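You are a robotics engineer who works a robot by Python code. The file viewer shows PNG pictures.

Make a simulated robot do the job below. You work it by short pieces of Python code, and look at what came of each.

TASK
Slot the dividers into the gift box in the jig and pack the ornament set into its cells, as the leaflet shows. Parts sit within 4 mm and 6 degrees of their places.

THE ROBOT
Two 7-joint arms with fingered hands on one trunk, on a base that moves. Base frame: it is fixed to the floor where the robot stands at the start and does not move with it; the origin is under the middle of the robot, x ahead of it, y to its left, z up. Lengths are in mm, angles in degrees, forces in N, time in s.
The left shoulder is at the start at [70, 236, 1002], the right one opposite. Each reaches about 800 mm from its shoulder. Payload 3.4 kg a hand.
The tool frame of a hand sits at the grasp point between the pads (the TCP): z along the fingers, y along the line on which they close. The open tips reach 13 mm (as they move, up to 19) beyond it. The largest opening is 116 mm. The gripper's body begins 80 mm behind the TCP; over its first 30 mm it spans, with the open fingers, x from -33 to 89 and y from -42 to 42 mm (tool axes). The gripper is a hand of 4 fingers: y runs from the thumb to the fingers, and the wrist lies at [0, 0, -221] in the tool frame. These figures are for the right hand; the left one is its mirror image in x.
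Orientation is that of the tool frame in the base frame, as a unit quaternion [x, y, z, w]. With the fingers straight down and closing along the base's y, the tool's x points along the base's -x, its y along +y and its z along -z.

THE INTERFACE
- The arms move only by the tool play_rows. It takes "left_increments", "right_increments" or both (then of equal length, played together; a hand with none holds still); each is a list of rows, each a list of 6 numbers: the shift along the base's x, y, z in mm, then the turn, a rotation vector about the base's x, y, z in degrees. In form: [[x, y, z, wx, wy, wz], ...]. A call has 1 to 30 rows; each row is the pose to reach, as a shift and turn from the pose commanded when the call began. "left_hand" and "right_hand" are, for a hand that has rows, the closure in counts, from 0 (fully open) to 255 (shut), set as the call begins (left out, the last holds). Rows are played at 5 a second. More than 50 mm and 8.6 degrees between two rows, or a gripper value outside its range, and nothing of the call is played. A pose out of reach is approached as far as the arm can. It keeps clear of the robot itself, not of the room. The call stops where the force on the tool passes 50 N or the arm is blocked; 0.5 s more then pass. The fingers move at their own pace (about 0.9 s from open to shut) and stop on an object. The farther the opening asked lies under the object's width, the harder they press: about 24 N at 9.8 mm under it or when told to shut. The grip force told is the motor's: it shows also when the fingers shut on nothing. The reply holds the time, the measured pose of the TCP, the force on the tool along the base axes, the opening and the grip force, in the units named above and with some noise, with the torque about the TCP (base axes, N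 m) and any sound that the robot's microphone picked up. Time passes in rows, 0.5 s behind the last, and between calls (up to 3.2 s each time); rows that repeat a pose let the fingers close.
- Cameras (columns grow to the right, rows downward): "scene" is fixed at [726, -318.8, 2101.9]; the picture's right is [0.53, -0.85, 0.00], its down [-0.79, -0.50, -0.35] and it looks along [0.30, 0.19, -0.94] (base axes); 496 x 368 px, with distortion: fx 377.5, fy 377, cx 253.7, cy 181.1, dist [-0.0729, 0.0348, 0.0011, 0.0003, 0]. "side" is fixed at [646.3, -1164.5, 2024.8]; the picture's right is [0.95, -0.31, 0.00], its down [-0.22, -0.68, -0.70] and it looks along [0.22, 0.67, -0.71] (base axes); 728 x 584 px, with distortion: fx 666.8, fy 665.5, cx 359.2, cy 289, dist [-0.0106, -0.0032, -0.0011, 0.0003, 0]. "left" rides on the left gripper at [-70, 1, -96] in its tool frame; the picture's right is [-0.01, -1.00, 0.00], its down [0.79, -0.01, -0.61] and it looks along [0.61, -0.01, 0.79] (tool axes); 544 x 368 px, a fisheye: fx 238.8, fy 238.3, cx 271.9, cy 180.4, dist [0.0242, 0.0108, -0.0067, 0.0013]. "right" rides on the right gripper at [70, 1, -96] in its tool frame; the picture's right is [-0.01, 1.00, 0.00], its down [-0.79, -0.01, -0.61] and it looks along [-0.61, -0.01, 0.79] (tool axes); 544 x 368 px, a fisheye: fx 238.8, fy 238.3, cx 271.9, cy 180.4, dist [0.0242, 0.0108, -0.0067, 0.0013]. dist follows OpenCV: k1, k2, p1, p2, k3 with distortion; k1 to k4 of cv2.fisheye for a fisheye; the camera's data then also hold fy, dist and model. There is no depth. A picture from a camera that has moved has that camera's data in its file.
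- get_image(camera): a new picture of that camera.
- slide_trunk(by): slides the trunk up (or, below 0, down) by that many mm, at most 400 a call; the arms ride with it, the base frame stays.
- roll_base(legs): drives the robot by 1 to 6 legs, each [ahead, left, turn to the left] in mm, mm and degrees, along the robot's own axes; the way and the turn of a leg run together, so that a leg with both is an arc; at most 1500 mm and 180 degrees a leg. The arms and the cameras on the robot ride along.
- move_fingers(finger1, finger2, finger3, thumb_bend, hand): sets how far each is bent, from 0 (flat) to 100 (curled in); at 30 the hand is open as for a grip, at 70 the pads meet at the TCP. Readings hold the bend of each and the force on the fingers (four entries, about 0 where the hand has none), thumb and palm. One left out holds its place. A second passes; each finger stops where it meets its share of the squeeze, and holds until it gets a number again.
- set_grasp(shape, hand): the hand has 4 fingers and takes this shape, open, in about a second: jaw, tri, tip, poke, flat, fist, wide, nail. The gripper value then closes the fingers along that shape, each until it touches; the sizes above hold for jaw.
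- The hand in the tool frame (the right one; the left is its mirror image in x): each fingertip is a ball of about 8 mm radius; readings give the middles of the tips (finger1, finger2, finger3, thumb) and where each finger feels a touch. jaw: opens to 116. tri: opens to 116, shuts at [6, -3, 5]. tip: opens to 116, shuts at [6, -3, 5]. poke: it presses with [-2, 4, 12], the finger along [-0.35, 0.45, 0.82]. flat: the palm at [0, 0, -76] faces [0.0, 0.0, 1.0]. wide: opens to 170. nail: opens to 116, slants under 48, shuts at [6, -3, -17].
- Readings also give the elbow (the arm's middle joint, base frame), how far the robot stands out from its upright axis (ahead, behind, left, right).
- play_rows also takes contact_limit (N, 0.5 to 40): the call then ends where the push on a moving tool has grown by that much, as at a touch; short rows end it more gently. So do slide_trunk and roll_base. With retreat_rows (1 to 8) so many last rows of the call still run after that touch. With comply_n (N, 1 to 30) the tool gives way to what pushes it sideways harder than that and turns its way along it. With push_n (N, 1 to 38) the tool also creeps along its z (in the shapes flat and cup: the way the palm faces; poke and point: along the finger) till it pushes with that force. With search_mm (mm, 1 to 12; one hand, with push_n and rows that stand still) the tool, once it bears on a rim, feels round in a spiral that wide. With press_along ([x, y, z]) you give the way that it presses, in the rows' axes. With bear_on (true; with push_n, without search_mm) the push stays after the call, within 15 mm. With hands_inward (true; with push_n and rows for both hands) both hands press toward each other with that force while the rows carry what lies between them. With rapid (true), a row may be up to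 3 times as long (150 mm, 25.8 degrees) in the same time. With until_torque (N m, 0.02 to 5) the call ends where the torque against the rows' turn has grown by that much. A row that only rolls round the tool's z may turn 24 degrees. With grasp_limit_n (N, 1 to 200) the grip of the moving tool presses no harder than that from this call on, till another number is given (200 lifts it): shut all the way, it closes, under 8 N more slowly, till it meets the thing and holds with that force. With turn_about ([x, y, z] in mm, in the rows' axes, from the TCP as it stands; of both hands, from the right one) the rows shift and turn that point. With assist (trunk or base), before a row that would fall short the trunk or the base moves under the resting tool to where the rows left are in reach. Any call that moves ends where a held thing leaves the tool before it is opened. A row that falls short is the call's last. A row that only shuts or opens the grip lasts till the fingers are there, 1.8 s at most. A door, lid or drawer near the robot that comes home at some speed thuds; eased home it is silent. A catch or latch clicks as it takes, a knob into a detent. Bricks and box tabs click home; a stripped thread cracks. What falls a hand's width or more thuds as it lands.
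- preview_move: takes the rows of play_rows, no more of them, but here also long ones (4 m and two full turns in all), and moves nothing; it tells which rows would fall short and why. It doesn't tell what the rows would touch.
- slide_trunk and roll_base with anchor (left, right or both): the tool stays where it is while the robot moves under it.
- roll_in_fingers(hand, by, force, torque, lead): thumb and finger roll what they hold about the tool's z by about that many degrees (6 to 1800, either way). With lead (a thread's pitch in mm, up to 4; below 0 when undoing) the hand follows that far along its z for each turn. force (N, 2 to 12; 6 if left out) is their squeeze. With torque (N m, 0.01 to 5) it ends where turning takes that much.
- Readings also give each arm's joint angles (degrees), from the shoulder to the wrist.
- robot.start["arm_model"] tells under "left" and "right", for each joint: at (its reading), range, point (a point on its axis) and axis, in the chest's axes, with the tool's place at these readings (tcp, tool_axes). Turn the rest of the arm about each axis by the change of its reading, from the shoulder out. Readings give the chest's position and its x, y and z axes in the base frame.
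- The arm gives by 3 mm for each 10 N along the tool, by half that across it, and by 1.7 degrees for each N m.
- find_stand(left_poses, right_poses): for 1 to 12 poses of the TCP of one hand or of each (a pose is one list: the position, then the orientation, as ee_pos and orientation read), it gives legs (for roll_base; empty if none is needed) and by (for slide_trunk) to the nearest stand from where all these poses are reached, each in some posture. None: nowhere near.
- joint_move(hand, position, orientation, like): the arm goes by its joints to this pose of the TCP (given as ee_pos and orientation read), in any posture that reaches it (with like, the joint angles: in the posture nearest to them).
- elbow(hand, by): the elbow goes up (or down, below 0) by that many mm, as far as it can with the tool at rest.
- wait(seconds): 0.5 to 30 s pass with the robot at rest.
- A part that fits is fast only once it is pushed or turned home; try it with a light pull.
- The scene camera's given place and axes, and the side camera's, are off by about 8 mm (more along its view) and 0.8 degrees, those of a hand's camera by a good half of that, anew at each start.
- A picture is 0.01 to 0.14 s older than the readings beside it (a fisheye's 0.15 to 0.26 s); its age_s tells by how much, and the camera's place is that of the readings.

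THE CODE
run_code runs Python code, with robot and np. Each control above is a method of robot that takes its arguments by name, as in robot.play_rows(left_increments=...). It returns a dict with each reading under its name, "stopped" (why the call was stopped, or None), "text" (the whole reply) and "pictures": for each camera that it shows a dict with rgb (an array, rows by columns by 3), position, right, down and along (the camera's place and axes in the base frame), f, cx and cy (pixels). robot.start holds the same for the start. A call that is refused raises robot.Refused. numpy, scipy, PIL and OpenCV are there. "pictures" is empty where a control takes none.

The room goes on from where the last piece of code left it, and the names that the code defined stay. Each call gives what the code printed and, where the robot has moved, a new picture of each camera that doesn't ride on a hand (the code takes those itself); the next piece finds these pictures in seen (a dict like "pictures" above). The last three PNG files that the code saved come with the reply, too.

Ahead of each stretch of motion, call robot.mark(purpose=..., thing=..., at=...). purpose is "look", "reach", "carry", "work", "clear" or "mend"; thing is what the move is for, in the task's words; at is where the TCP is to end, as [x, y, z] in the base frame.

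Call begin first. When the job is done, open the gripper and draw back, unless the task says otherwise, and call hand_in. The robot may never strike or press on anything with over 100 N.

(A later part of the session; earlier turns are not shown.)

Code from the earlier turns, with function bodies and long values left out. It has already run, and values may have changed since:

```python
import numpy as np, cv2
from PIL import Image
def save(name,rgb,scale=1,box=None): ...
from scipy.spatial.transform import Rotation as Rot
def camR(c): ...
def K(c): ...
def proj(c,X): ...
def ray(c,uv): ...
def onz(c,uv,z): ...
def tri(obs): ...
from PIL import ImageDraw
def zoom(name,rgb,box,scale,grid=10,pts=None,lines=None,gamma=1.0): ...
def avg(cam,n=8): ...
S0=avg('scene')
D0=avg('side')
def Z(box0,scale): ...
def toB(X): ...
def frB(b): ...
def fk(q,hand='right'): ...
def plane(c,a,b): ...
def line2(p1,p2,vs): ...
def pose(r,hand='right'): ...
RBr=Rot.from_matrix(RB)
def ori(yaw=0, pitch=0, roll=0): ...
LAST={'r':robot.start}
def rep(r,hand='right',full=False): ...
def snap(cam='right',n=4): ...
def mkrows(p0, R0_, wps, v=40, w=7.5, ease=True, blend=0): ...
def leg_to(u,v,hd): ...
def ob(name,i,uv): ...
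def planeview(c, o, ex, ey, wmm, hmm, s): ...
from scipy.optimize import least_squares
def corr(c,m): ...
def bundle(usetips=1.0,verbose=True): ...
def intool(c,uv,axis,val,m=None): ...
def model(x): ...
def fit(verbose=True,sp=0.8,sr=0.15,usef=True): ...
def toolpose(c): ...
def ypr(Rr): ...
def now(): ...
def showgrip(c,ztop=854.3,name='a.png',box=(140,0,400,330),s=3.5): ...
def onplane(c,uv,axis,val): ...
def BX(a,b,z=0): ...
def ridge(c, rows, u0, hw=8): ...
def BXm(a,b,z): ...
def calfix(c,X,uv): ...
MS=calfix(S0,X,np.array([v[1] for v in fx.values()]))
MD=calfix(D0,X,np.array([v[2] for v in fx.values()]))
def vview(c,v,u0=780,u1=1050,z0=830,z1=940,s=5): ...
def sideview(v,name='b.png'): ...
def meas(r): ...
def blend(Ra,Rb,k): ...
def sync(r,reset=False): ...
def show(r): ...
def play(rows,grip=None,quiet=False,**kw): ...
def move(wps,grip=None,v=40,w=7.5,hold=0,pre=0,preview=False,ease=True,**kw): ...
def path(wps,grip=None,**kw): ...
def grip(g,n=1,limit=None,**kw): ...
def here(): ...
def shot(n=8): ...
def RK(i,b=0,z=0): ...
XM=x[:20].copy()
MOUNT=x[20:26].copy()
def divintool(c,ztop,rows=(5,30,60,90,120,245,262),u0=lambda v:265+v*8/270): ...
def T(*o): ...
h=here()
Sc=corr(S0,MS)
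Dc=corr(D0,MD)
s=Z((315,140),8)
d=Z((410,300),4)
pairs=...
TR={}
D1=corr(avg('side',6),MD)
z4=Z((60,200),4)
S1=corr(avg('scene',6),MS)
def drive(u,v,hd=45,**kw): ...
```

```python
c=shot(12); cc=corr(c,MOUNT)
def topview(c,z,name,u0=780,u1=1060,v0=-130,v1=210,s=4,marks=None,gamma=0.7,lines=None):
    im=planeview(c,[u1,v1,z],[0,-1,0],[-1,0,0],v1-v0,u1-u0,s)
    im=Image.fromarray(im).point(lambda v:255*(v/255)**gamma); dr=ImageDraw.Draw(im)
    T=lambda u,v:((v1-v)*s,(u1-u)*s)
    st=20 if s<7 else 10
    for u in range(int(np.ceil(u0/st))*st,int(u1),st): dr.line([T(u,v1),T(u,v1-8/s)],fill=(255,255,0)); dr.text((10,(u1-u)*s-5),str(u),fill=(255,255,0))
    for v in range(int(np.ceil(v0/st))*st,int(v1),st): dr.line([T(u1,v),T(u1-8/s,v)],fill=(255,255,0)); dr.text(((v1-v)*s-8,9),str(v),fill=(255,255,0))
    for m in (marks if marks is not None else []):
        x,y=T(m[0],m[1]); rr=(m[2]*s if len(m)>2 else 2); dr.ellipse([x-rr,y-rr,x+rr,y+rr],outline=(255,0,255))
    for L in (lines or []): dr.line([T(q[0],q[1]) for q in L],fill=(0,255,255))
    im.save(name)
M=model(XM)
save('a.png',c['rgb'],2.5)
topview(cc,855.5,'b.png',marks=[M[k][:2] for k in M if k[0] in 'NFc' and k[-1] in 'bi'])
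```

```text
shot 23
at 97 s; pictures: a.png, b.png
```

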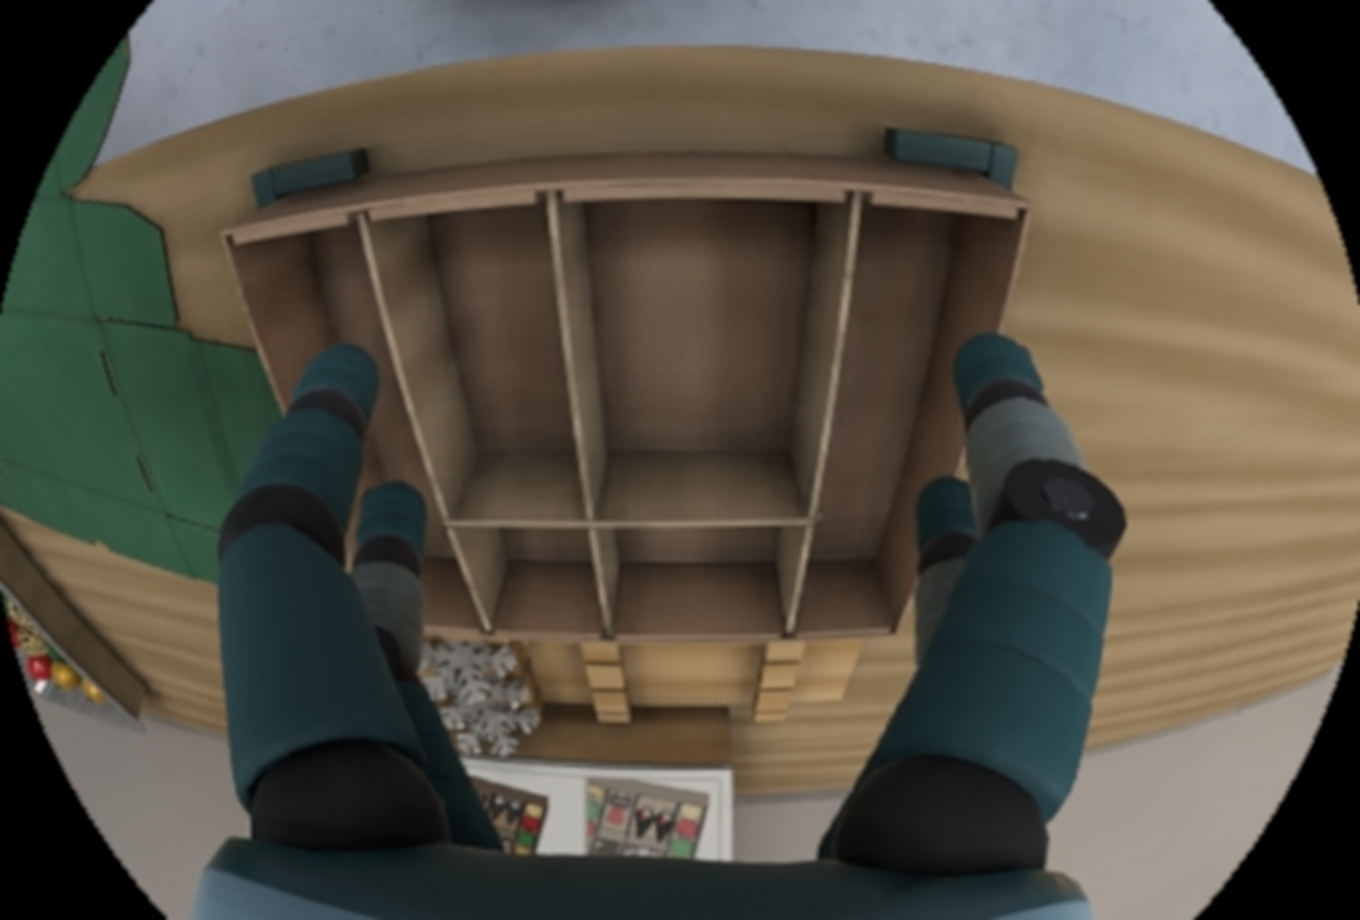

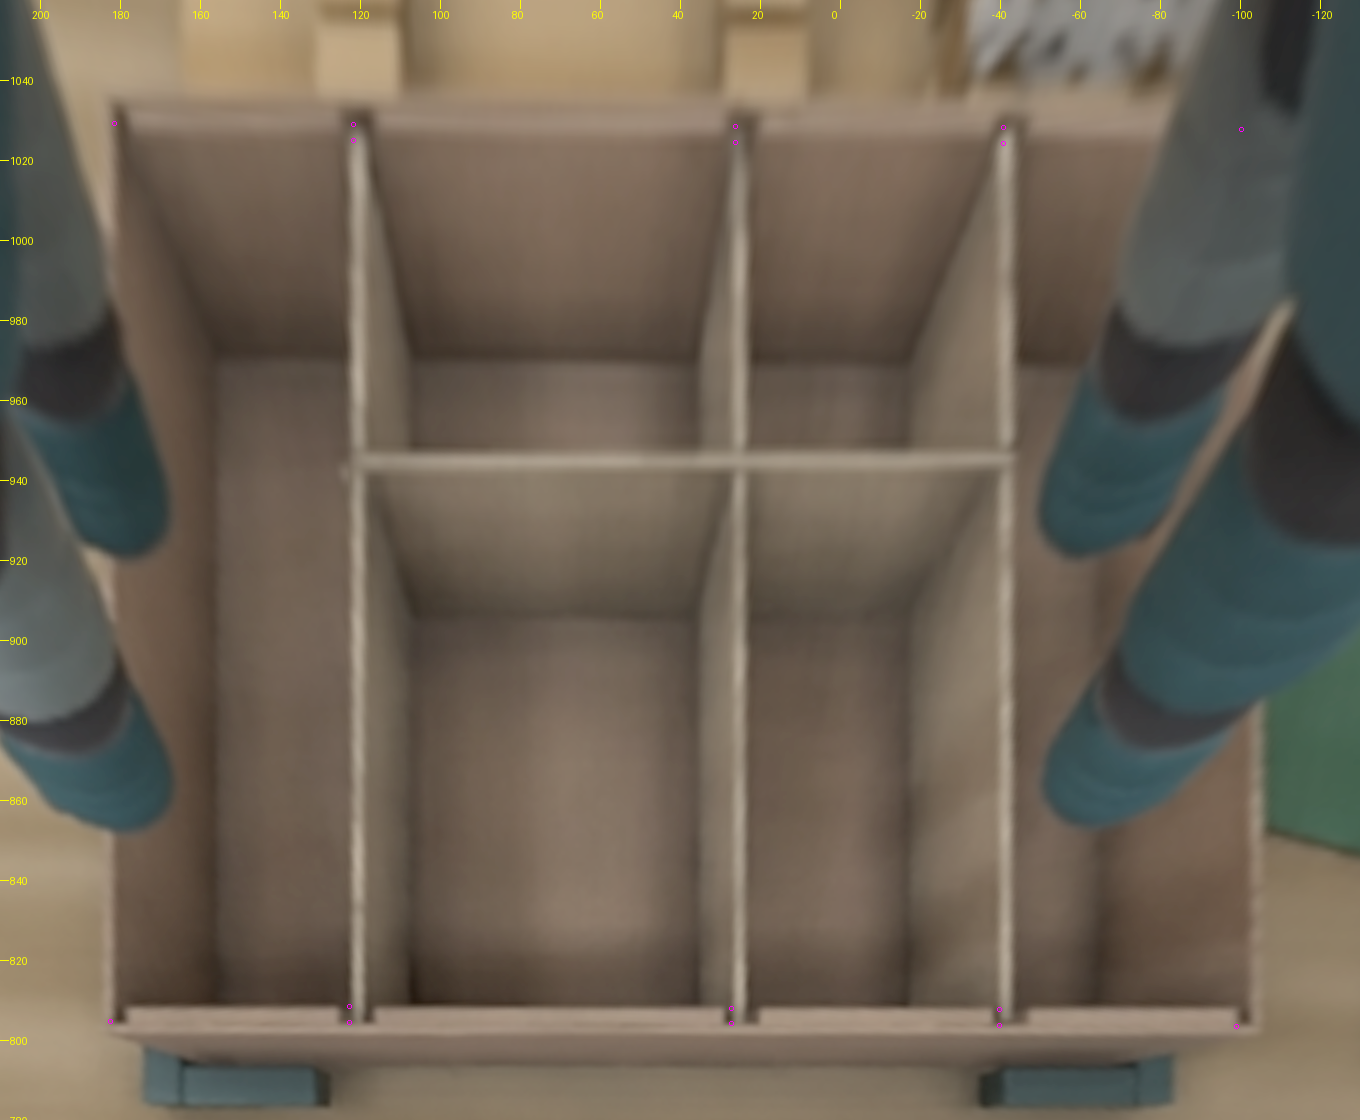

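```python
s=Z((150,35),8); d=Z((350,80),6)
cs_=[s(85,55),s(1050,335),s(910,945),s(72,675)]; cd=[d(308,38),d(893,490),d(530,1100),d(28,605)]
LF=np.array([toB(tri([(Sc,a),(Dc,b)])[0]) for a,b in zip(cs_,cd)]); print(LF)
robot.mark(purpose='look',thing='leaflet',at=frB([1200,-228,950]).tolist())
wp=[([1120,-215,950],ori(0,30)),([1200,-228,950],ori(0,35))]
move(wp,preview=True,v=45)
r=move(wp,v=45)
```

```text
[[1355.8   96.4 1120.7]
 [1351.9 -326.2 1118.2]
 [1202.3 -325.   856.8]
 [1208.3  101.6  852.6]]
12 every row is in reach
right fingertips at the last pose, as now bent (base frame): [[1193.0, 116.0, 935.0], [1223.0, 123.0, 956.0], [1253.0, -5.0, 956.0], [1223.0, -13.0, 935.0]]
t 101.1 stop None | est [1199.6 -228.9  949.5] [-0.21, 35.08, -0.14] meas [1199.5 -229.1  949.3] F [0.  0.1 0.6] M [0.01, 0.04, -0.01] gap 115.8 grip 0.1 ff [0.0, 0.1, 0.0, 0.0, 0.0, 0.0]
   tips [[18.5, 65.7, 5.3], [-19.2, 66.1, 4.6], [-19.3, -66.0, 4.8], [18.9, -65.9, 5.0]] q [115.5, 97.1, -115.0, 85.8, 65.2, -61.8, -50.0] chest 1146.2 base [395.  -60.6] 44.9
at 101 s; pictures: scene, side
```

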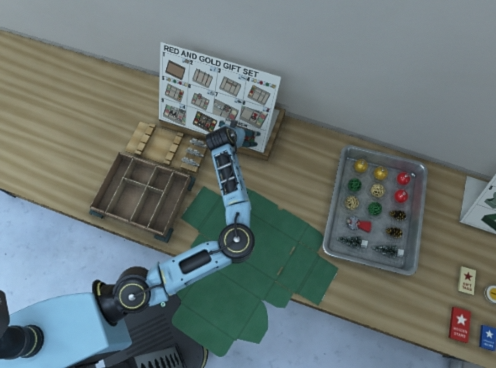

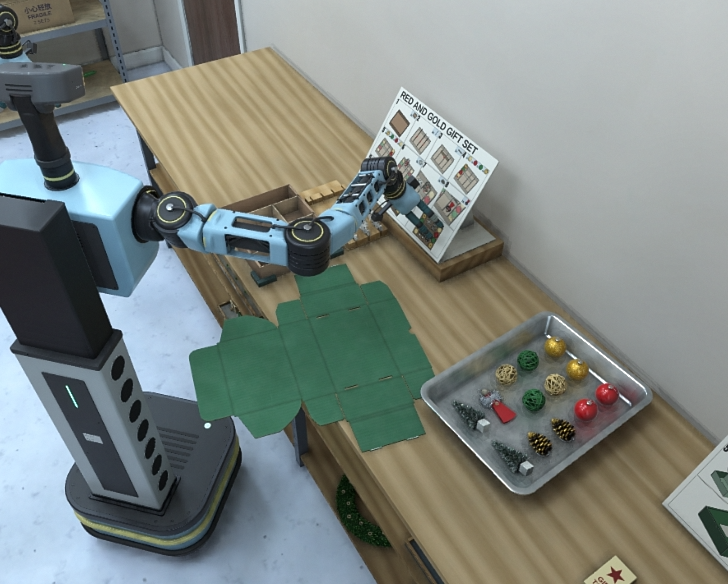

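```python
c=shot(24); cc=corr(c,MOUNT); CL=cc
ex=(LF[2]-LF[3]+LF[1]-LF[0]); ex/=np.linalg.norm(ex); ey=(LF[3]-LF[0]+LF[2]-LF[1]); ey-=ex*(ex@ey); ey/=np.linalg.norm(ey)
o=LF[3]+[2,0,0]
def lview(c,x0,y0,w,h,s,name,gamma=0.75):
    im=planeview(c,o+ex*x0-ey*y0,ex,ey,w,h,s); Image.fromarray(im).point(lambda v:255*(v/255)**gamma).save(name); return im
im=lview(cc,280,92,110,90,12,'a.png')
lview(cc,200,190,220,110,6.3,'b.png')
save('c.png',c['rgb'],2)
```

```text
shot 24
at 101 s; pictures: a.png, b.png, c.png
```

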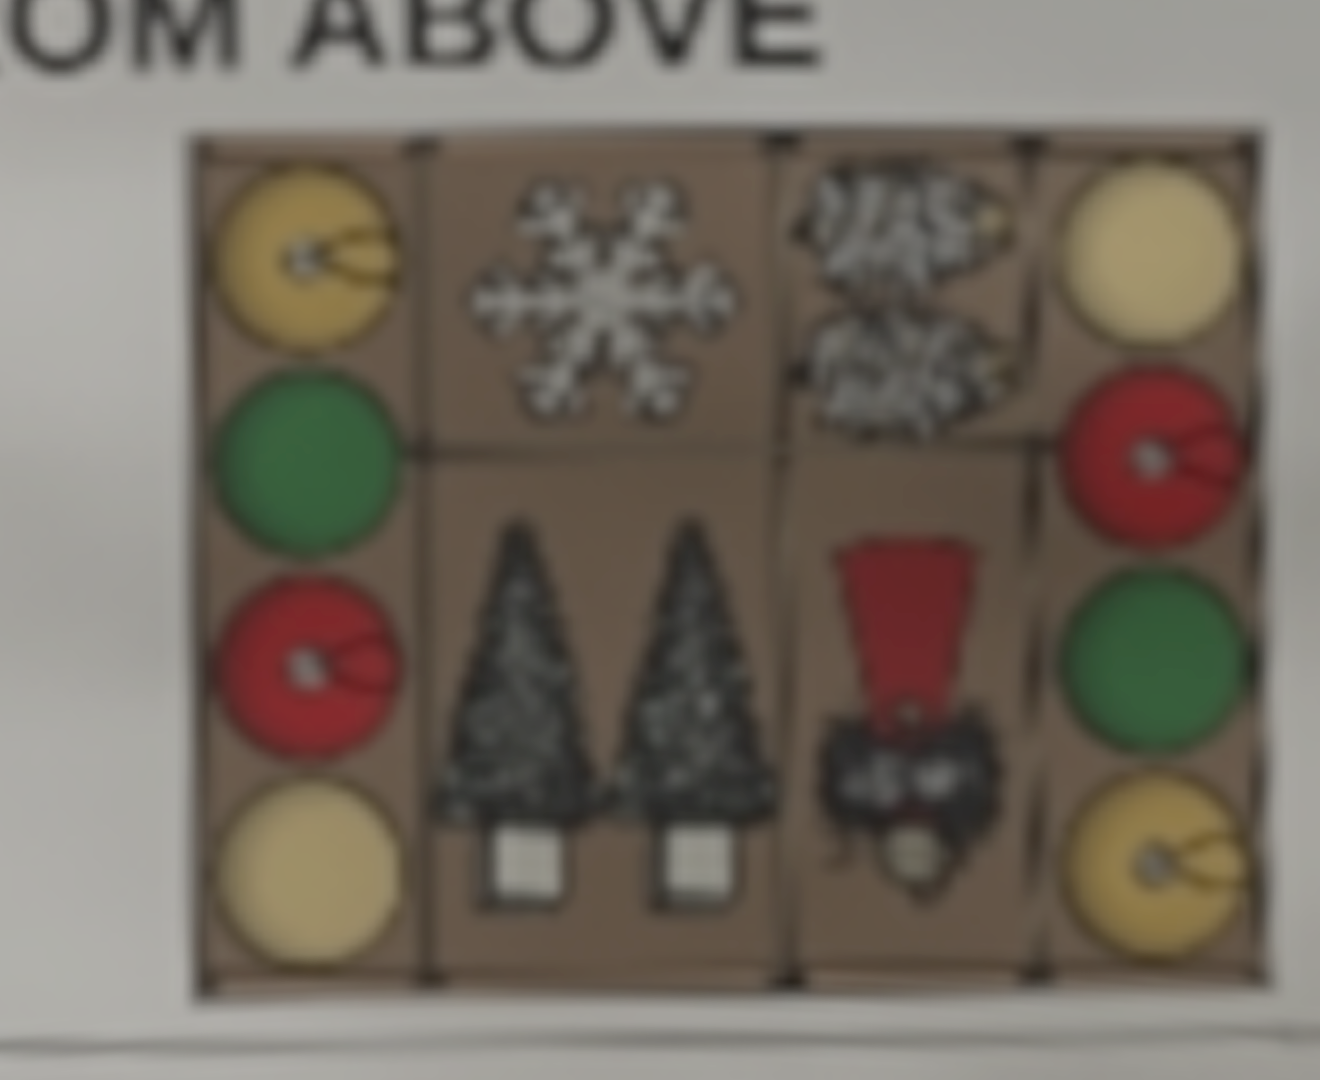

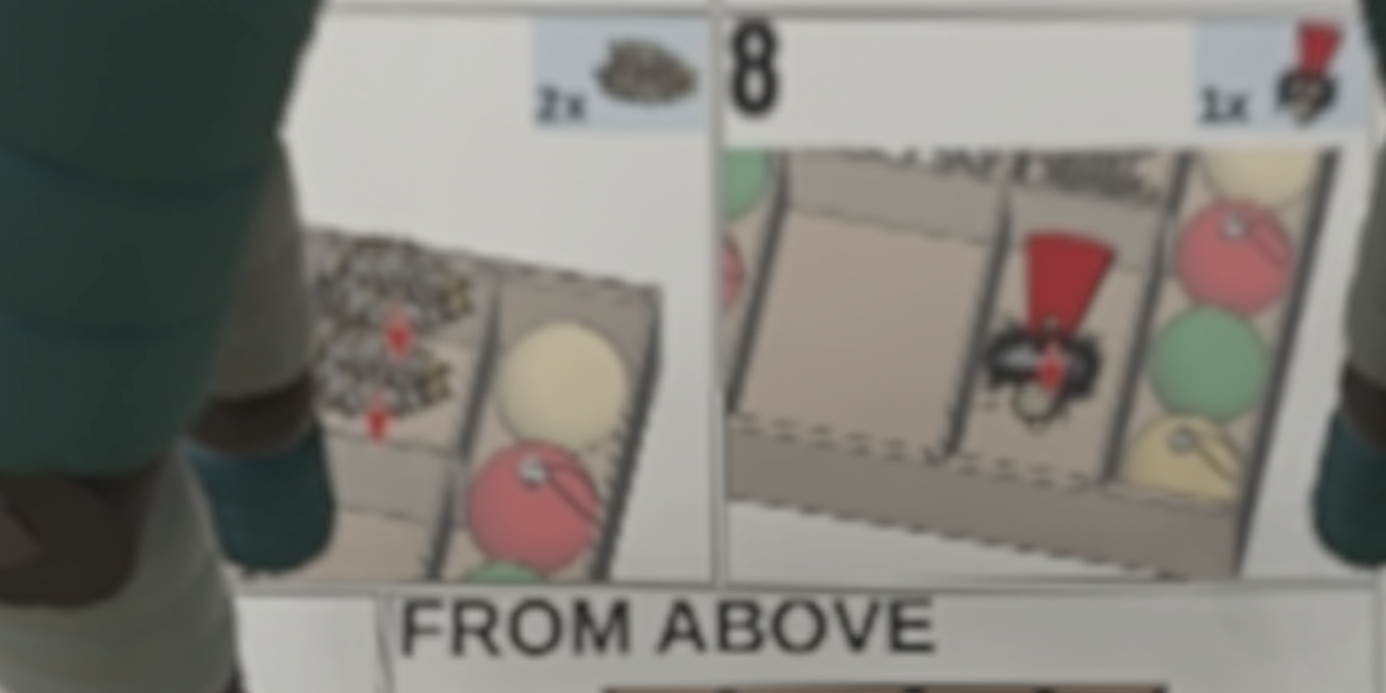

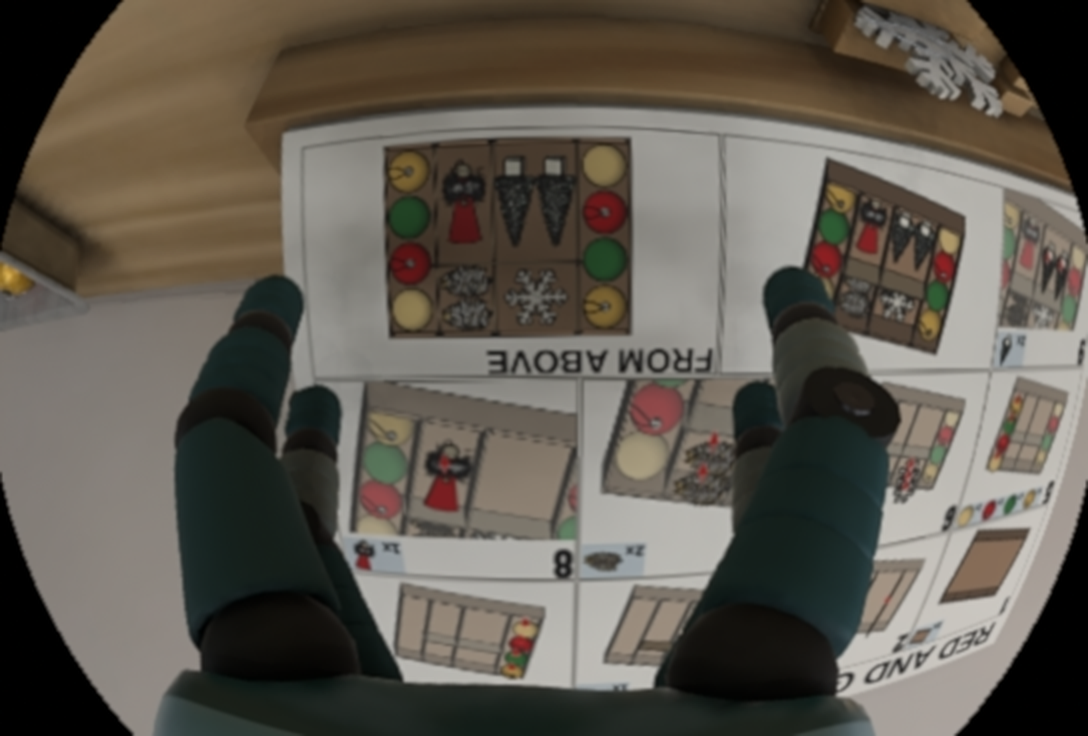

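```python
src=np.float32([(425,146),(780,143),(1030,144),(428,979),(788,976),(1038,973),(192,132),(1263,129),(1269,990),(195,1000)])
g1,g2,g3=81.2,-14.5,-81.2; Wm=110.0
dst=np.float32([(Wm,g1),(Wm,g2),(Wm,g3),(-Wm,g1),(-Wm,g2),(-Wm,g3),(114.6,143),(114.6,-143),(-114.6,-143),(-114.6,143)])
Hh,_=cv2.findHomography(src,dst); hp=lambda p:cv2.perspectiveTransform(np.float32(p).reshape(-1,1,2),Hh).reshape(-1,2)
print((hp(src)-dst).tolist())
for k,p in dict(Lgold=(307,259),Lgreen=(308,463),Lred=(309,667),Lstraw=(311,872),Rstraw=(1151,254),Rred=(1152,457),Rgreen=(1154,660),Rgold=(1156,865),ballL=(216,463),ballR=(401,463),
 snow=(603,298),snowL=(470,300),snowR=(738,297),snowT=(545,178),snowB=(550,420),cross=(603,452),coneFb=(797,225),coneFt=(1015,218),coneNb=(797,373),coneNt=(1020,368),
 tipL=(518,513),tipR=(690,513),cubeL=(528,862),cubeR=(698,862),cubeLend=(528,900),coneL0=(435,822),coneL1=(608,822),coneR1=(778,822),skirtL=(835,545),skirtR=(977,541),skirtTop=(906,538),head=(912,855),waist=(910,715)).items(): print(k,hp([p])[0])
im2=planeview(cc,o+ex*300-ey*80,ex,ey,75,75,16)
from scipy.ndimage import gaussian_filter
f=im2.astype(float); f=f+1.5*(f-gaussian_filter(f,(14,14,0))); Image.fromarray(np.clip(f*1.5,0,255).astype(np.uint8)).save('a.png')
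```

```text
[[0.26642608642578125, -0.29876708984375], [0.6792144775390625, 0.5868902206420898], [0.14180755615234375, 0.309539794921875], [0.07360076904296875, 0.00482177734375], [0.06267547607421875, -0.026740074157714844], [0.297088623046875, -0.0223541259765625], [-0.368896484375, -0.0769805908203125], [-0.7115859985351562, -0.51104736328125], [-0.1118927001953125, 0.04376220703125], [-0.32843017578125, -0.009124755859375]]
Lgold [ 80.4 112.5]
Lgreen [ 26.4 112.4]
Lred [-27.5 112.4]
Lstraw [-81.5 112.1]
Rstraw [  80.7 -113.1]
Rred [  26.7 -112.9]
Rgreen [ -27.1 -113. ]
Rgold [ -81.4 -113. ]
ballL [ 26.6 136.9]
ballR [26.3 87.7]
snow [69.7 33.6]
snowL [69.4 69.1]
snowR [69.8 -2.4]
snowT [101.6  48.9]
snowB [37.4 48. ]
cross [28.9 33.9]
coneFb [ 88.9 -18.3]
coneFt [ 90.5 -76.7]
coneNb [ 49.6 -18. ]
coneNt [ 50.6 -77.7]
tipL [12.9 56.6]
tipR [12.6 10.8]
cubeL [-79.3  54.5]
cubeR [-79.7   9.2]
cubeLend [-89.3  54.5]
coneL0 [-68.6  79.1]
coneL1 [-68.9  33.1]
coneR1 [-69.3 -12.1]
skirtL [  3.9 -27.9]
skirtR [  4.7 -65.8]
skirtTop [  5.6 -46.9]
head [-78.3 -47.8]
waist [-41.3 -47.6]
at 101 s; pictures: a.png
```

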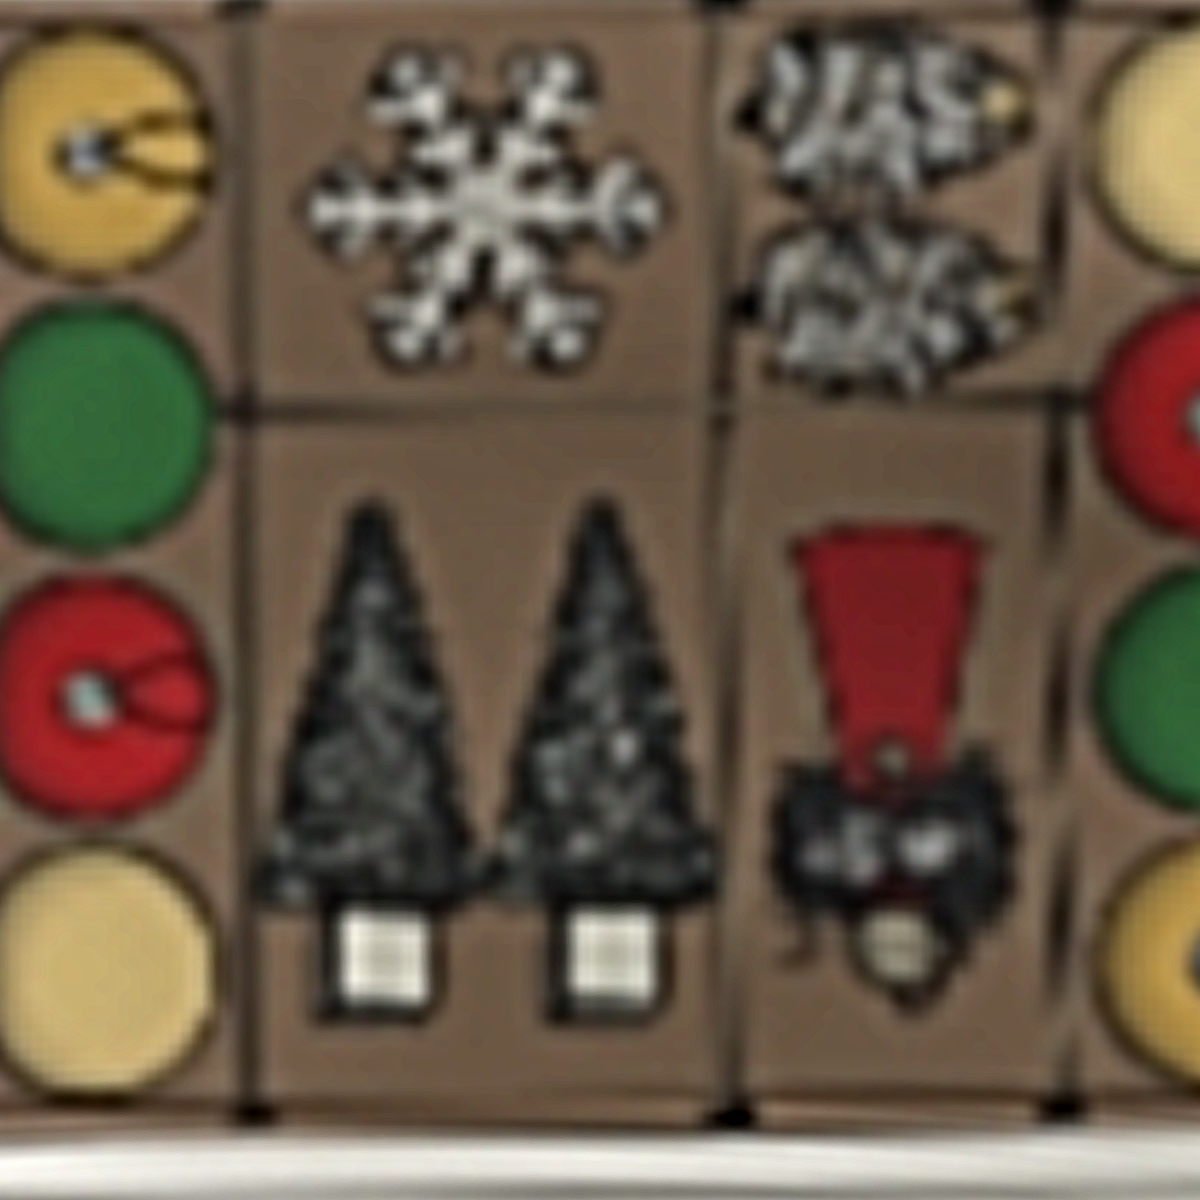

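```python
def fingerpts(y):
    # sampled balls (y,z,r) of one finger whose tip middle stands at y
    ys=[5.8,20.5,66]; 
    tip=(y,np.interp(y,ys,[4,4.7,5])); dip=(np.interp(y,ys,[18,30.3,62.5]),np.interp(y,ys,[-9.5,-10.9,-12.5])); pip=(np.interp(y,ys,[44,52,65]),np.interp(y,ys,[-26,-30,-37])); mcp=(29,-78.5)
    P=[]
    for a,b,r0,r1 in ((tip,dip,8,8.3),(dip,pip,8.8,10.5),(pip,mcp,11.5,12)):
        for t in np.linspace(0,1,8): P.append((a[0]+(b[0]-a[0])*t,a[1]+(b[1]-a[1])*t,r0+(r1-r0)*t))
    return np.array(P)
def handballs(y,xs=(19,-19)):
    F=fingerpts(y); return np.vstack([np.c_[np.full(len(F),x),sg*F[:,0],F[:,1],F[:,2]] for x in xs for sg in (1,-1)])
ZF=806.3
WALLS=[(108,115,-143,143,856),(-115,-108,-143,143,856),(-115,115,141.5,143.5,856),(-115,115,-143.5,-141.5,856),
 (-110,110,79.8,82.6,853.5),(-110,110,-15.9,-13.1,853.5),(-110,110,-82.6,-79.8,853.5),(27.6,30.4,-85.5,85.5,853.5),(-200,200,-200,200,ZF)]
def clear(P,rad,spheres=()):
    dm=np.full(len(P),1e9)
    for a0,a1,b0,b1,zt_ in WALLS:
        d=np.sqrt(np.maximum(np.maximum(a0-P[:,0],P[:,0]-a1),0)**2+np.maximum(np.maximum(b0-P[:,1],P[:,1]-b1),0)**2+np.maximum(P[:,2]-zt_,0)**2); dm=np.minimum(dm,d-rad)
    for s_ in spheres: dm=np.minimum(dm,np.linalg.norm(P-s_[:3],axis=1)-s_[3]-rad)
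    return dm.min()
def Rb(yaw,pitch=0,roll=0): return RBr.inv()*ori(yaw,pitch,roll)
def balldrop(a,pitch,delta,nb,need=1.0,yaw=-90,op=3.5):
    y=np.sqrt(31.5**2-19**2-delta**2); Hb=handballs(y+op); Rr=Rb(yaw,pitch)
    for h in np.arange(0,35,0.5):
        P=np.array([a,112.3,ZF+25+h])+Rr.apply(Hb[:,:3]-[0,0,4.7+delta])
        if clear(P,Hb[:,3],[np.array([x,112.3,ZF+25,25]) for x in nb])>=need: return h
for delta in (8,11,14):
    print('delta',delta,'end ball',[(p,balldrop(81,p,delta,[])) for p in (0,10,15,20,25,30)],'with nb',[(p,balldrop(81,p,delta,[27])) for p in (0,10,15,20)],'mid',[(p,balldrop(27,p,delta,[81,-27])) for p in (0,10)],[(p,balldrop(-27,p,delta,[-81,27])) for p in (0,)])
```

```text
delta 8 end ball [(0, np.float64(26.0)), (10, np.float64(21.0)), (15, np.float64(19.0)), (20, np.float64(16.0)), (25, np.float64(19.5)), (30, np.float64(24.0))] with nb [(0, np.float64(26.0)), (10, np.float64(21.0)), (15, np.float64(19.0)), (20, np.float64(17.0))] mid [(0, np.float64(2.0)), (10, np.float64(10.0))] [(0, np.float64(2.0))]
delta 11 end ball [(0, np.float64(23.0)), (10, np.float64(18.0)), (15, np.float64(15.5)), (20, np.float64(12.0)), (25, np.float64(16.5)), (30, np.float64(21.0))] with nb [(0, np.float64(23.0)), (10, np.float64(18.0)), (15, np.float64(15.5)), (20, np.float64(13.5))] mid [(0, np.float64(0.0)), (10, np.float64(6.0))] [(0, np.float64(0.0))]
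delta 14 end ball [(0, np.float64(19.5)), (10, np.float64(14.0)), (15, np.float64(10.5)), (20, np.float64(9.0)), (25, np.float64(13.5)), (30, np.float64(18.0))] with nb [(0, np.float64(19.5)), (10, np.float64(14.0)), (15, np.float64(10.5)), (20, np.float64(10.0))] mid [(0, np.float64(0.0)), (10, np.float64(1.5))] [(0, np.float64(0.0))]
at 101 s; pictures: none, as the robot has not moved
```

```python
robot.mark(purpose='reach',thing='straw ball in the tray',at=frB([1210,-759,845]).tolist())
BOXST=(400,-60); TRAYST=(515,-643)
def basepos(): return toB(list(LAST['r']['robot x, y, heading'][:2])+[0])
def before(tg,st): return np.array(tg,float)-(np.array([st[0],st[1],0])-basepos())
pre=before([1205,-745,945],TRAYST); print(pre)
wp=[([1150,-210,952],ori(-18,20)),(pre,ori(-90))]
move(wp,preview=True,w=8.3)
r=move(wp,w=8.3)
r=drive(*TRAYST)
```

```text
[1085.  -162.6  945. ]
13 every row is in reach
right fingertips at the last pose, as now bent (base frame): [[1153.0, 126.0, 940.0], [1162.0, 89.0, 940.0], [1034.0, 59.0, 940.0], [1025.0, 96.0, 940.0]]
t 104.5 stop None | est [1085.2 -161.6  945.5] [-89.9, -0.01, 0.03] meas [1085.2 -161.1  945.7] F [1.1 0.  0.3] M [-0.03, 0.05, 0.0] gap 115.8 grip 0.0 ff [0.0, 0.0, 0.1, 0.0, 0.0, 0.1]
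   tips [[18.5, 65.7, 5.3], [-19.2, 66.1, 4.6], [-19.3, -66.0, 4.8], [18.9, -65.9, 5.0]] q [109.8, 86.0, -107.4, 82.1, 91.0, -92.4, 40.8] chest 1146.2 base [395.  -60.6] 44.9
t 108.3 stop None | est [1207.1 -754.5  944.9] [-90.68, 0.03, 0.16] meas [1207.1 -754.5  944.9] F [ 0.  -0.4 -0.2] M [0.0, 0.0, -0.01] gap 115.8 grip 0.0 ff [0.0, 0.1, 0.0, 0.0, 0.0, 0.1]
   tips [[18.5, 65.7, 5.3], [-19.2, 66.1, 4.6], [-19.3, -66.0, 4.8], [18.9, -65.9, 5.0]] q [109.8, 86.1, -107.4, 82.1, 91.0, -92.4, 40.7] chest 1146.2 base [ 514.8 -645.2] 44.0
at 108 s; pictures: scene, side
```

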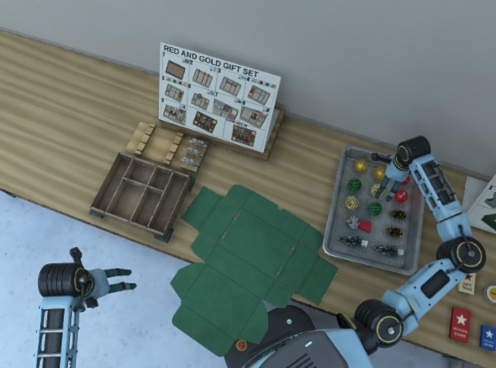

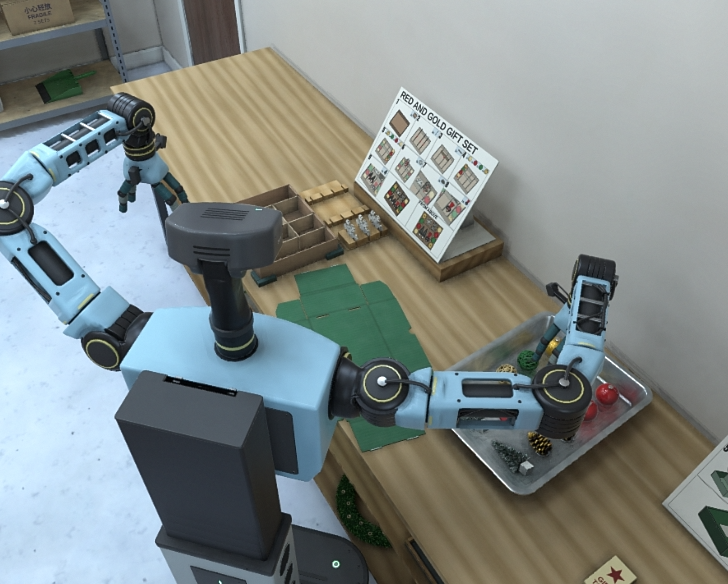

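```python
c=shot(12); cc=corr(c,MOUNT)
save('a.png',c['rgb'],2.5)
topview(cc,830,'b.png',u0=1040,u1=1370,v0=-920,v1=-620,s=3.6,marks=[(TR[k][0],TR[k][1],25) for k in TR if k[:3] in('gol','red','gre','str')])
```

```text
shot 25
at 108 s; pictures: a.png, b.png
```

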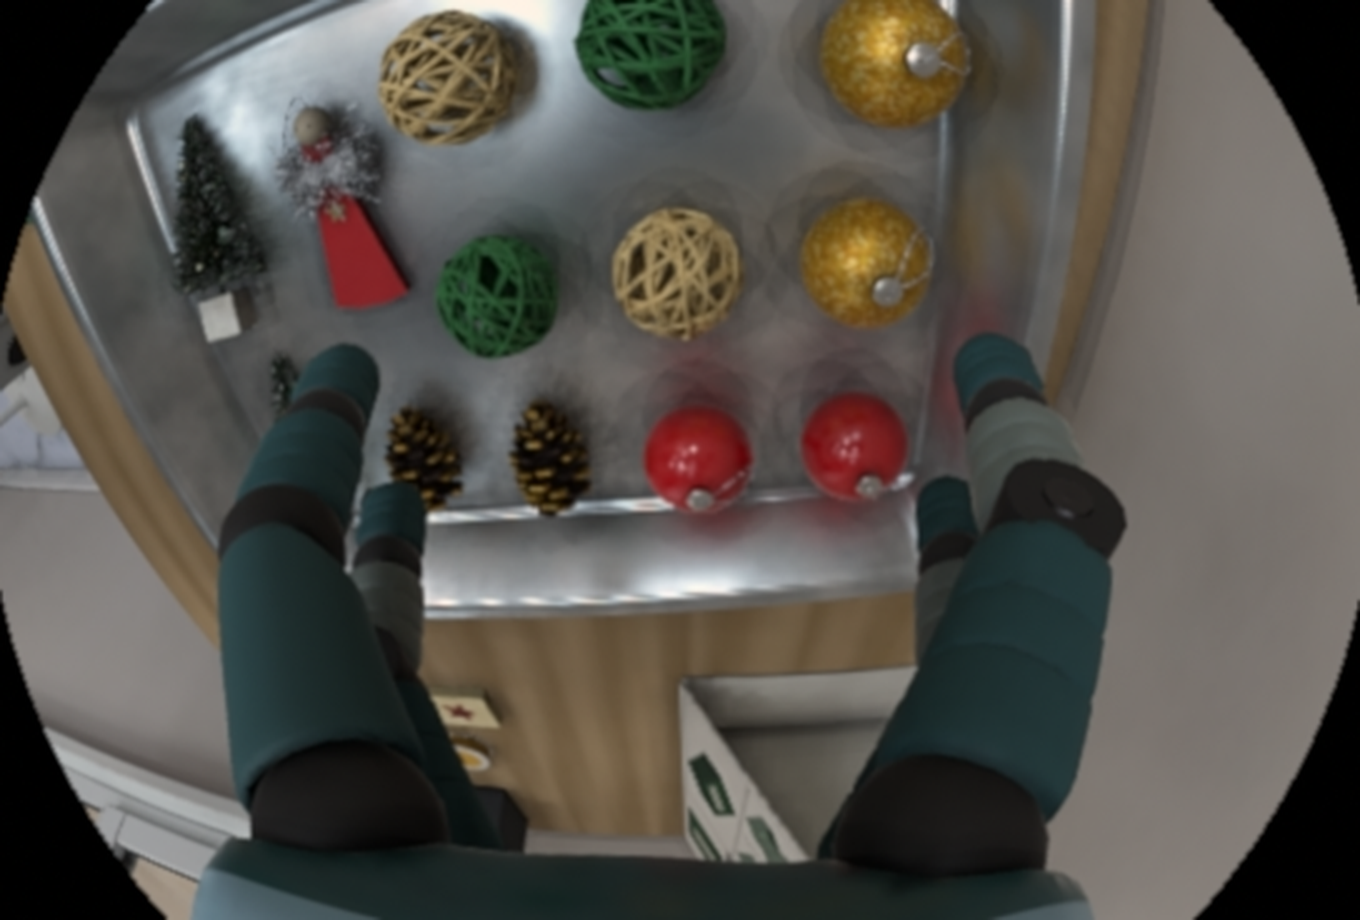

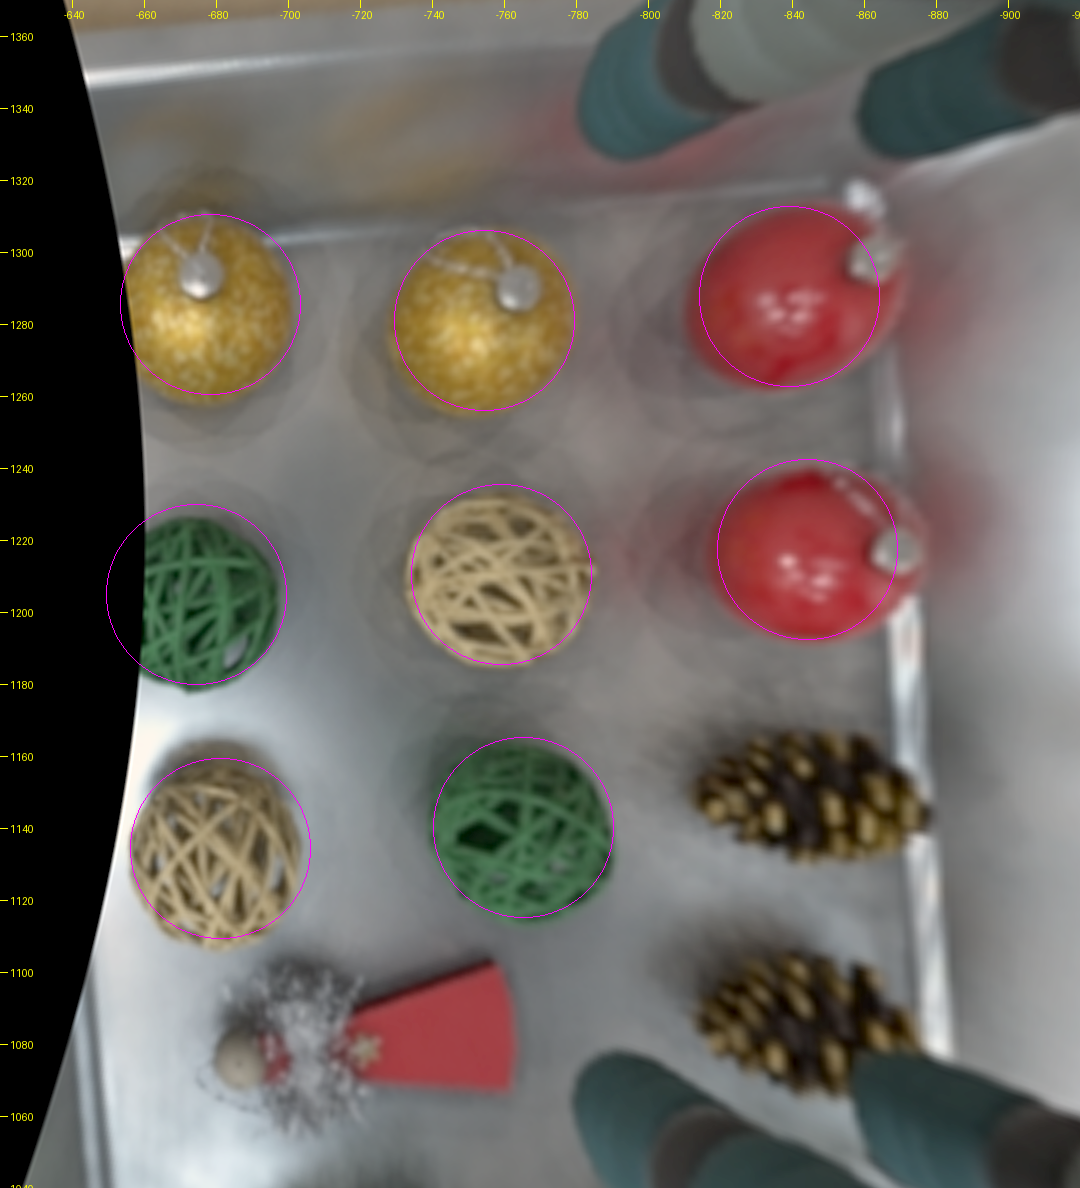

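```python
from scipy.ndimage import map_coordinates
def fitball(cc,Xb,R=25.0,z=None,span=4.0,col=None,ret=False,bad=None):
    # fits the outline of a ball near Xb (bench axes); returns its middle
    rgb=cc['rgb'].astype(float); Xb=np.array(Xb,float); cp=toB(cc['position'])
    for it,sp in enumerate((span,span*0.6)):
        d=Xb-cp; D=np.linalg.norm(d); d/=D; e1=np.cross(d,[1,0,0.01]); e1/=np.linalg.norm(e1); e2=np.cross(d,e1)
        ang=np.linspace(0,2*np.pi,90,endpoint=False); rr=np.linspace(R-sp-1.5,R+sp+1.5,45); rays=[]; prof=[]
        for a in ang:
            th=np.arcsin(rr/D); dirs=np.cos(th)[:,None]*d+np.sin(th)[:,None]*(np.cos(a)*e1+np.sin(a)*e2)
            uv=proj(cc,frB(cp+dirs*100))
            if uv[:,1].min()<1 or uv[:,1].max()>335 or np.hypot(*(uv-[272,180]).T).max()>268: continue
            px=np.array([map_coordinates(rgb[...,k],[uv[:,1],uv[:,0]],order=1) for k in range(3)]).T
            prof.append((dirs,px))
        if col is None:
            uv=proj(cc,frB(Xb+np.random.RandomState(0).uniform(-11,11,(200,3)))); uv=uv[(uv[:,1]>1)]
            col_=np.median(np.array([map_coordinates(rgb[...,k],[uv[:,1],uv[:,0]],order=1) for k in range(3)]).T,0)
        ch=lambda p:(p+6)/(p+6).sum(-1,keepdims=True)
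        for dirs,px in prof:
            bg=ch(px[-3:].mean(0)); w=ch(col_)-bg; n=np.linalg.norm(w)
            if n<0.03: continue
            if px[-3:,2].mean()>1.45*px[-3:,0].mean(): continue   # a finger
            sgn=(px@(w/n))-(px.sum(1)*(bg@(w/n))); g=-np.gradient(np.convolve(sgn,np.ones(3)/3,'same'))[3:-3]
            if g.max()<0.5: continue
            idx=np.where((g>=0.6*g.max()))[0]; k=idx[-1]
            while k>0 and g[k-1]>g[k]: k-=1
            rays.append(dirs[k+3])
        rays=np.array(rays)
        def res(x):
            X=np.array([x[0],x[1],z if z is not None else x[2]]); Rr=x[2] if z is not None else R
            q=X-cp; return np.linalg.norm(np.cross(rays,q),axis=1)-Rr
        s=least_squares(res,[Xb[0],Xb[1],R if z is not None else Xb[2]],loss='cauchy',f_scale=0.4)
        Xb=np.array([s.x[0],s.x[1],z if z is not None else s.x[2]]); Rf=s.x[2] if z is not None else R
    inl=np.abs(s.fun)<0.8
    print('   ball',Xb,'R %.1f'%Rf,'inliers',int(inl.sum()),'of',len(rays))
    return (Xb,proj(cc,frB(cp+rays*100))) if ret else Xb
for k in ('gold1','gold2','red1','red2','green1','green2','straw1','straw2'):
    print(k,TR[k],end=''); TR[k]=fitball(cc,[TR[k][0],TR[k][1],830],z=830.0)
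INTRAY=['gold1','gold2','red1','red2','green1','green2','straw1','straw2']
def trayclear(k,Rr,y,delta=13):
    Hb=handballs(y); P=TR[k]+Rr.apply(Hb[:,:3]-[0,0,4.7+delta]); out={}
    for j in INTRAY:
        if j!=k: out[j]=(np.linalg.norm(P-TR[j],axis=1)-25-Hb[:,3]).min()
    j=min(out,key=out.get); return j,round(out[j],1)
for nm,Rr in (('y-90 p-20',Rb(-90,-20)),('y-90 p20',Rb(-90,20)),('y0 r20',Rb(0,0,20)),('y0 r-20',Rb(0,0,-20)),('upright',Rb(-90))):
    print(nm,[(k,trayclear(k,Rr,28)) for k in ('straw1','straw2')])
```

```text
gold1 [1285.3 -678.6  829.2]   ball [1282.6 -676.6  830. ] R 24.3 inliers 64 of 66
gold2 [1280.9 -754.7  829.7]   ball [1279.5 -753.1  830. ] R 24.2 inliers 83 of 90
red1 [1287.6 -839.2  830.2]   ball [1286.8 -838.4  830. ] R 23.9 inliers 72 of 84
red2 [1217.3 -844.4  829.9]   ball [1215.8 -844.2  830. ] R 23.6 inliers 69 of 81
green1 [1204.7 -674.5  826.7]   ball [1202.3 -673.8  830. ] R 23.7 inliers 51 of 58
green2 [1140.2 -765.4  825.9]   ball [1139.6 -763.8  830. ] R 24.0 inliers 72 of 90
straw1 [1210.5 -759.3  827.8]   ball [1209.1 -757.5  830. ] R 24.1 inliers 78 of 90
straw2 [1134.2 -681.3  828.1]   ball [1132.7 -679.9  830. ] R 23.8 inliers 64 of 77
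y-90 p-20 [('straw1', ('gold2', np.float64(-5.4))), ('straw2', ('green1', np.float64(-6.4)))]
y-90 p20 [('straw1', ('green2', np.float64(-6.6))), ('straw2', ('green1', np.float64(21.0)))]
y0 r20 [('straw1', ('red2', np.float64(-0.9))), ('straw2', ('green2', np.float64(-2.4)))]
y0 r-20 [('straw1', ('green1', np.float64(-2.5))), ('straw2', ('green1', np.float64(23.4)))]
upright [('straw1', ('green2', np.float64(11.7))), ('straw2', ('green1', np.float64(11.9)))]
at 108 s; pictures: none, as the robot has not moved
```

```python
RBALL=24.4
ty=np.radians(5.5); tu=np.array([np.cos(ty),np.sin(ty)]); tv=np.array([-np.sin(ty),np.cos(ty)])
TWALL=[(np.array([1313,-680.]),tu),(np.array([1240,-889.]),-tv),(np.array([1080,-644.]),tv),(np.array([962,-700.]),-tu)]
OTHER={'cone1':[(1148,-852,822,18),(1146,-868,820,15),(1150,-835,818,13)],'cone2':[(1082,-853,822,18),(1080,-868,820,15),(1084,-835,818,13)],
 'angel':[(1068,-687,816,9),(1078,-706,816,16),(1058,-706,816,14),(1090,-706,816,14),(1072,-745,808,6)],
 'tree1':[(1003,-735,827,23),(1001,-710,820,15),(1005,-757,826,14)],'tree2':[(1014,-860,827,23),(1012,-835,820,15),(1016,-882,826,14)]}
def traydist(P,rad,skip=()):
    out={'floor':(P[:,2]-805-rad).min()}
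    for j in INTRAY:
        if j not in skip: out[j]=(np.linalg.norm(P-TR[j],axis=1)-RBALL-rad).min()
    for j,L in OTHER.items():
        if j not in skip: out[j]=min((np.linalg.norm(P-np.array(s_[:3]),axis=1)-s_[3]-rad).min() for s_ in L)
    for i,(p0,n) in enumerate(TWALL):
        x=(P[:,:2]-p0)@n; zz=P[:,2]; dm=np.full(len(P),1e9)
        for a,b in (((0,805),(21,855)),((21,855),(34,855))):
            a=np.array(a,float);b=np.array(b,float); q=np.c_[x,zz]; t=np.clip((q-a)@(b-a)/((b-a)@(b-a)),0,1); dm=np.minimum(dm,np.linalg.norm(q-a-t[:,None]*(b-a),axis=1))
        out['wall%d'%i]=(dm-rad).min()
    j=min(out,key=out.get); return j,round(float(out[j]),1)
def RZ(a): return Rot.from_euler('z',a,degrees=True)
def trayclear(k,Rr,y=27,delta=13):
    Hb=handballs(y); return traydist(TR[k]+Rr.apply(Hb[:,:3]-[0,0,4.7+delta]),Hb[:,3],(k,))
def reach(k,Rr):
    w=TR[k]+Rr.apply([0,0,-221-18]); b=basepos(); sh=np.array([b[0]+216,b[1]-119,1146]); return int(np.linalg.norm(w-sh))
for k in ('straw1','straw2'):
    print(k,[(dz,trayclear(k,RZ(dz)*Rb(-90,-18)),reach(k,RZ(dz)*Rb(-90,-18))) for dz in range(-180,180,15) if trayclear(k,RZ(dz)*Rb(-90,-18))[1]>1])
topview(cc,855,'b.png',u0=900,u1=1400,v0=-980,v1=-600,s=2,lines=[[p0+n*21-np.array([-n[1],n[0]])*400,p0+n*21+np.array([-n[1],n[0]])*400] for p0,n in TWALL])
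topview(corr(S0,MS),855,'c.png',u0=900,u1=1400,v0=-980,v1=-570,s=2,lines=[[p0+n*21-np.array([-n[1],n[0]])*400,p0+n*21+np.array([-n[1],n[0]])*400] for p0,n in TWALL])
```

```text
straw1 [(-120, ('red2', 6.8), 453), (-90, ('red2', 2.2), 491), (-60, ('red2', 1.2), 525), (-45, ('gold2', 4.5), 539), (60, ('green1', 5.4), 527), (135, ('green2', 4.6), 439)]
straw2 [(-180, ('angel', 1.3), 350), (-165, ('angel', 4.1), 348), (-150, ('angel', 10.4), 352), (-135, ('angel', 5.1), 362), (-120, ('angel', 1.5), 376), (-45, ('green1', 4.6), 463), (165, ('angel', 3.4), 357)]
at 108 s; pictures: b.png, c.png
```

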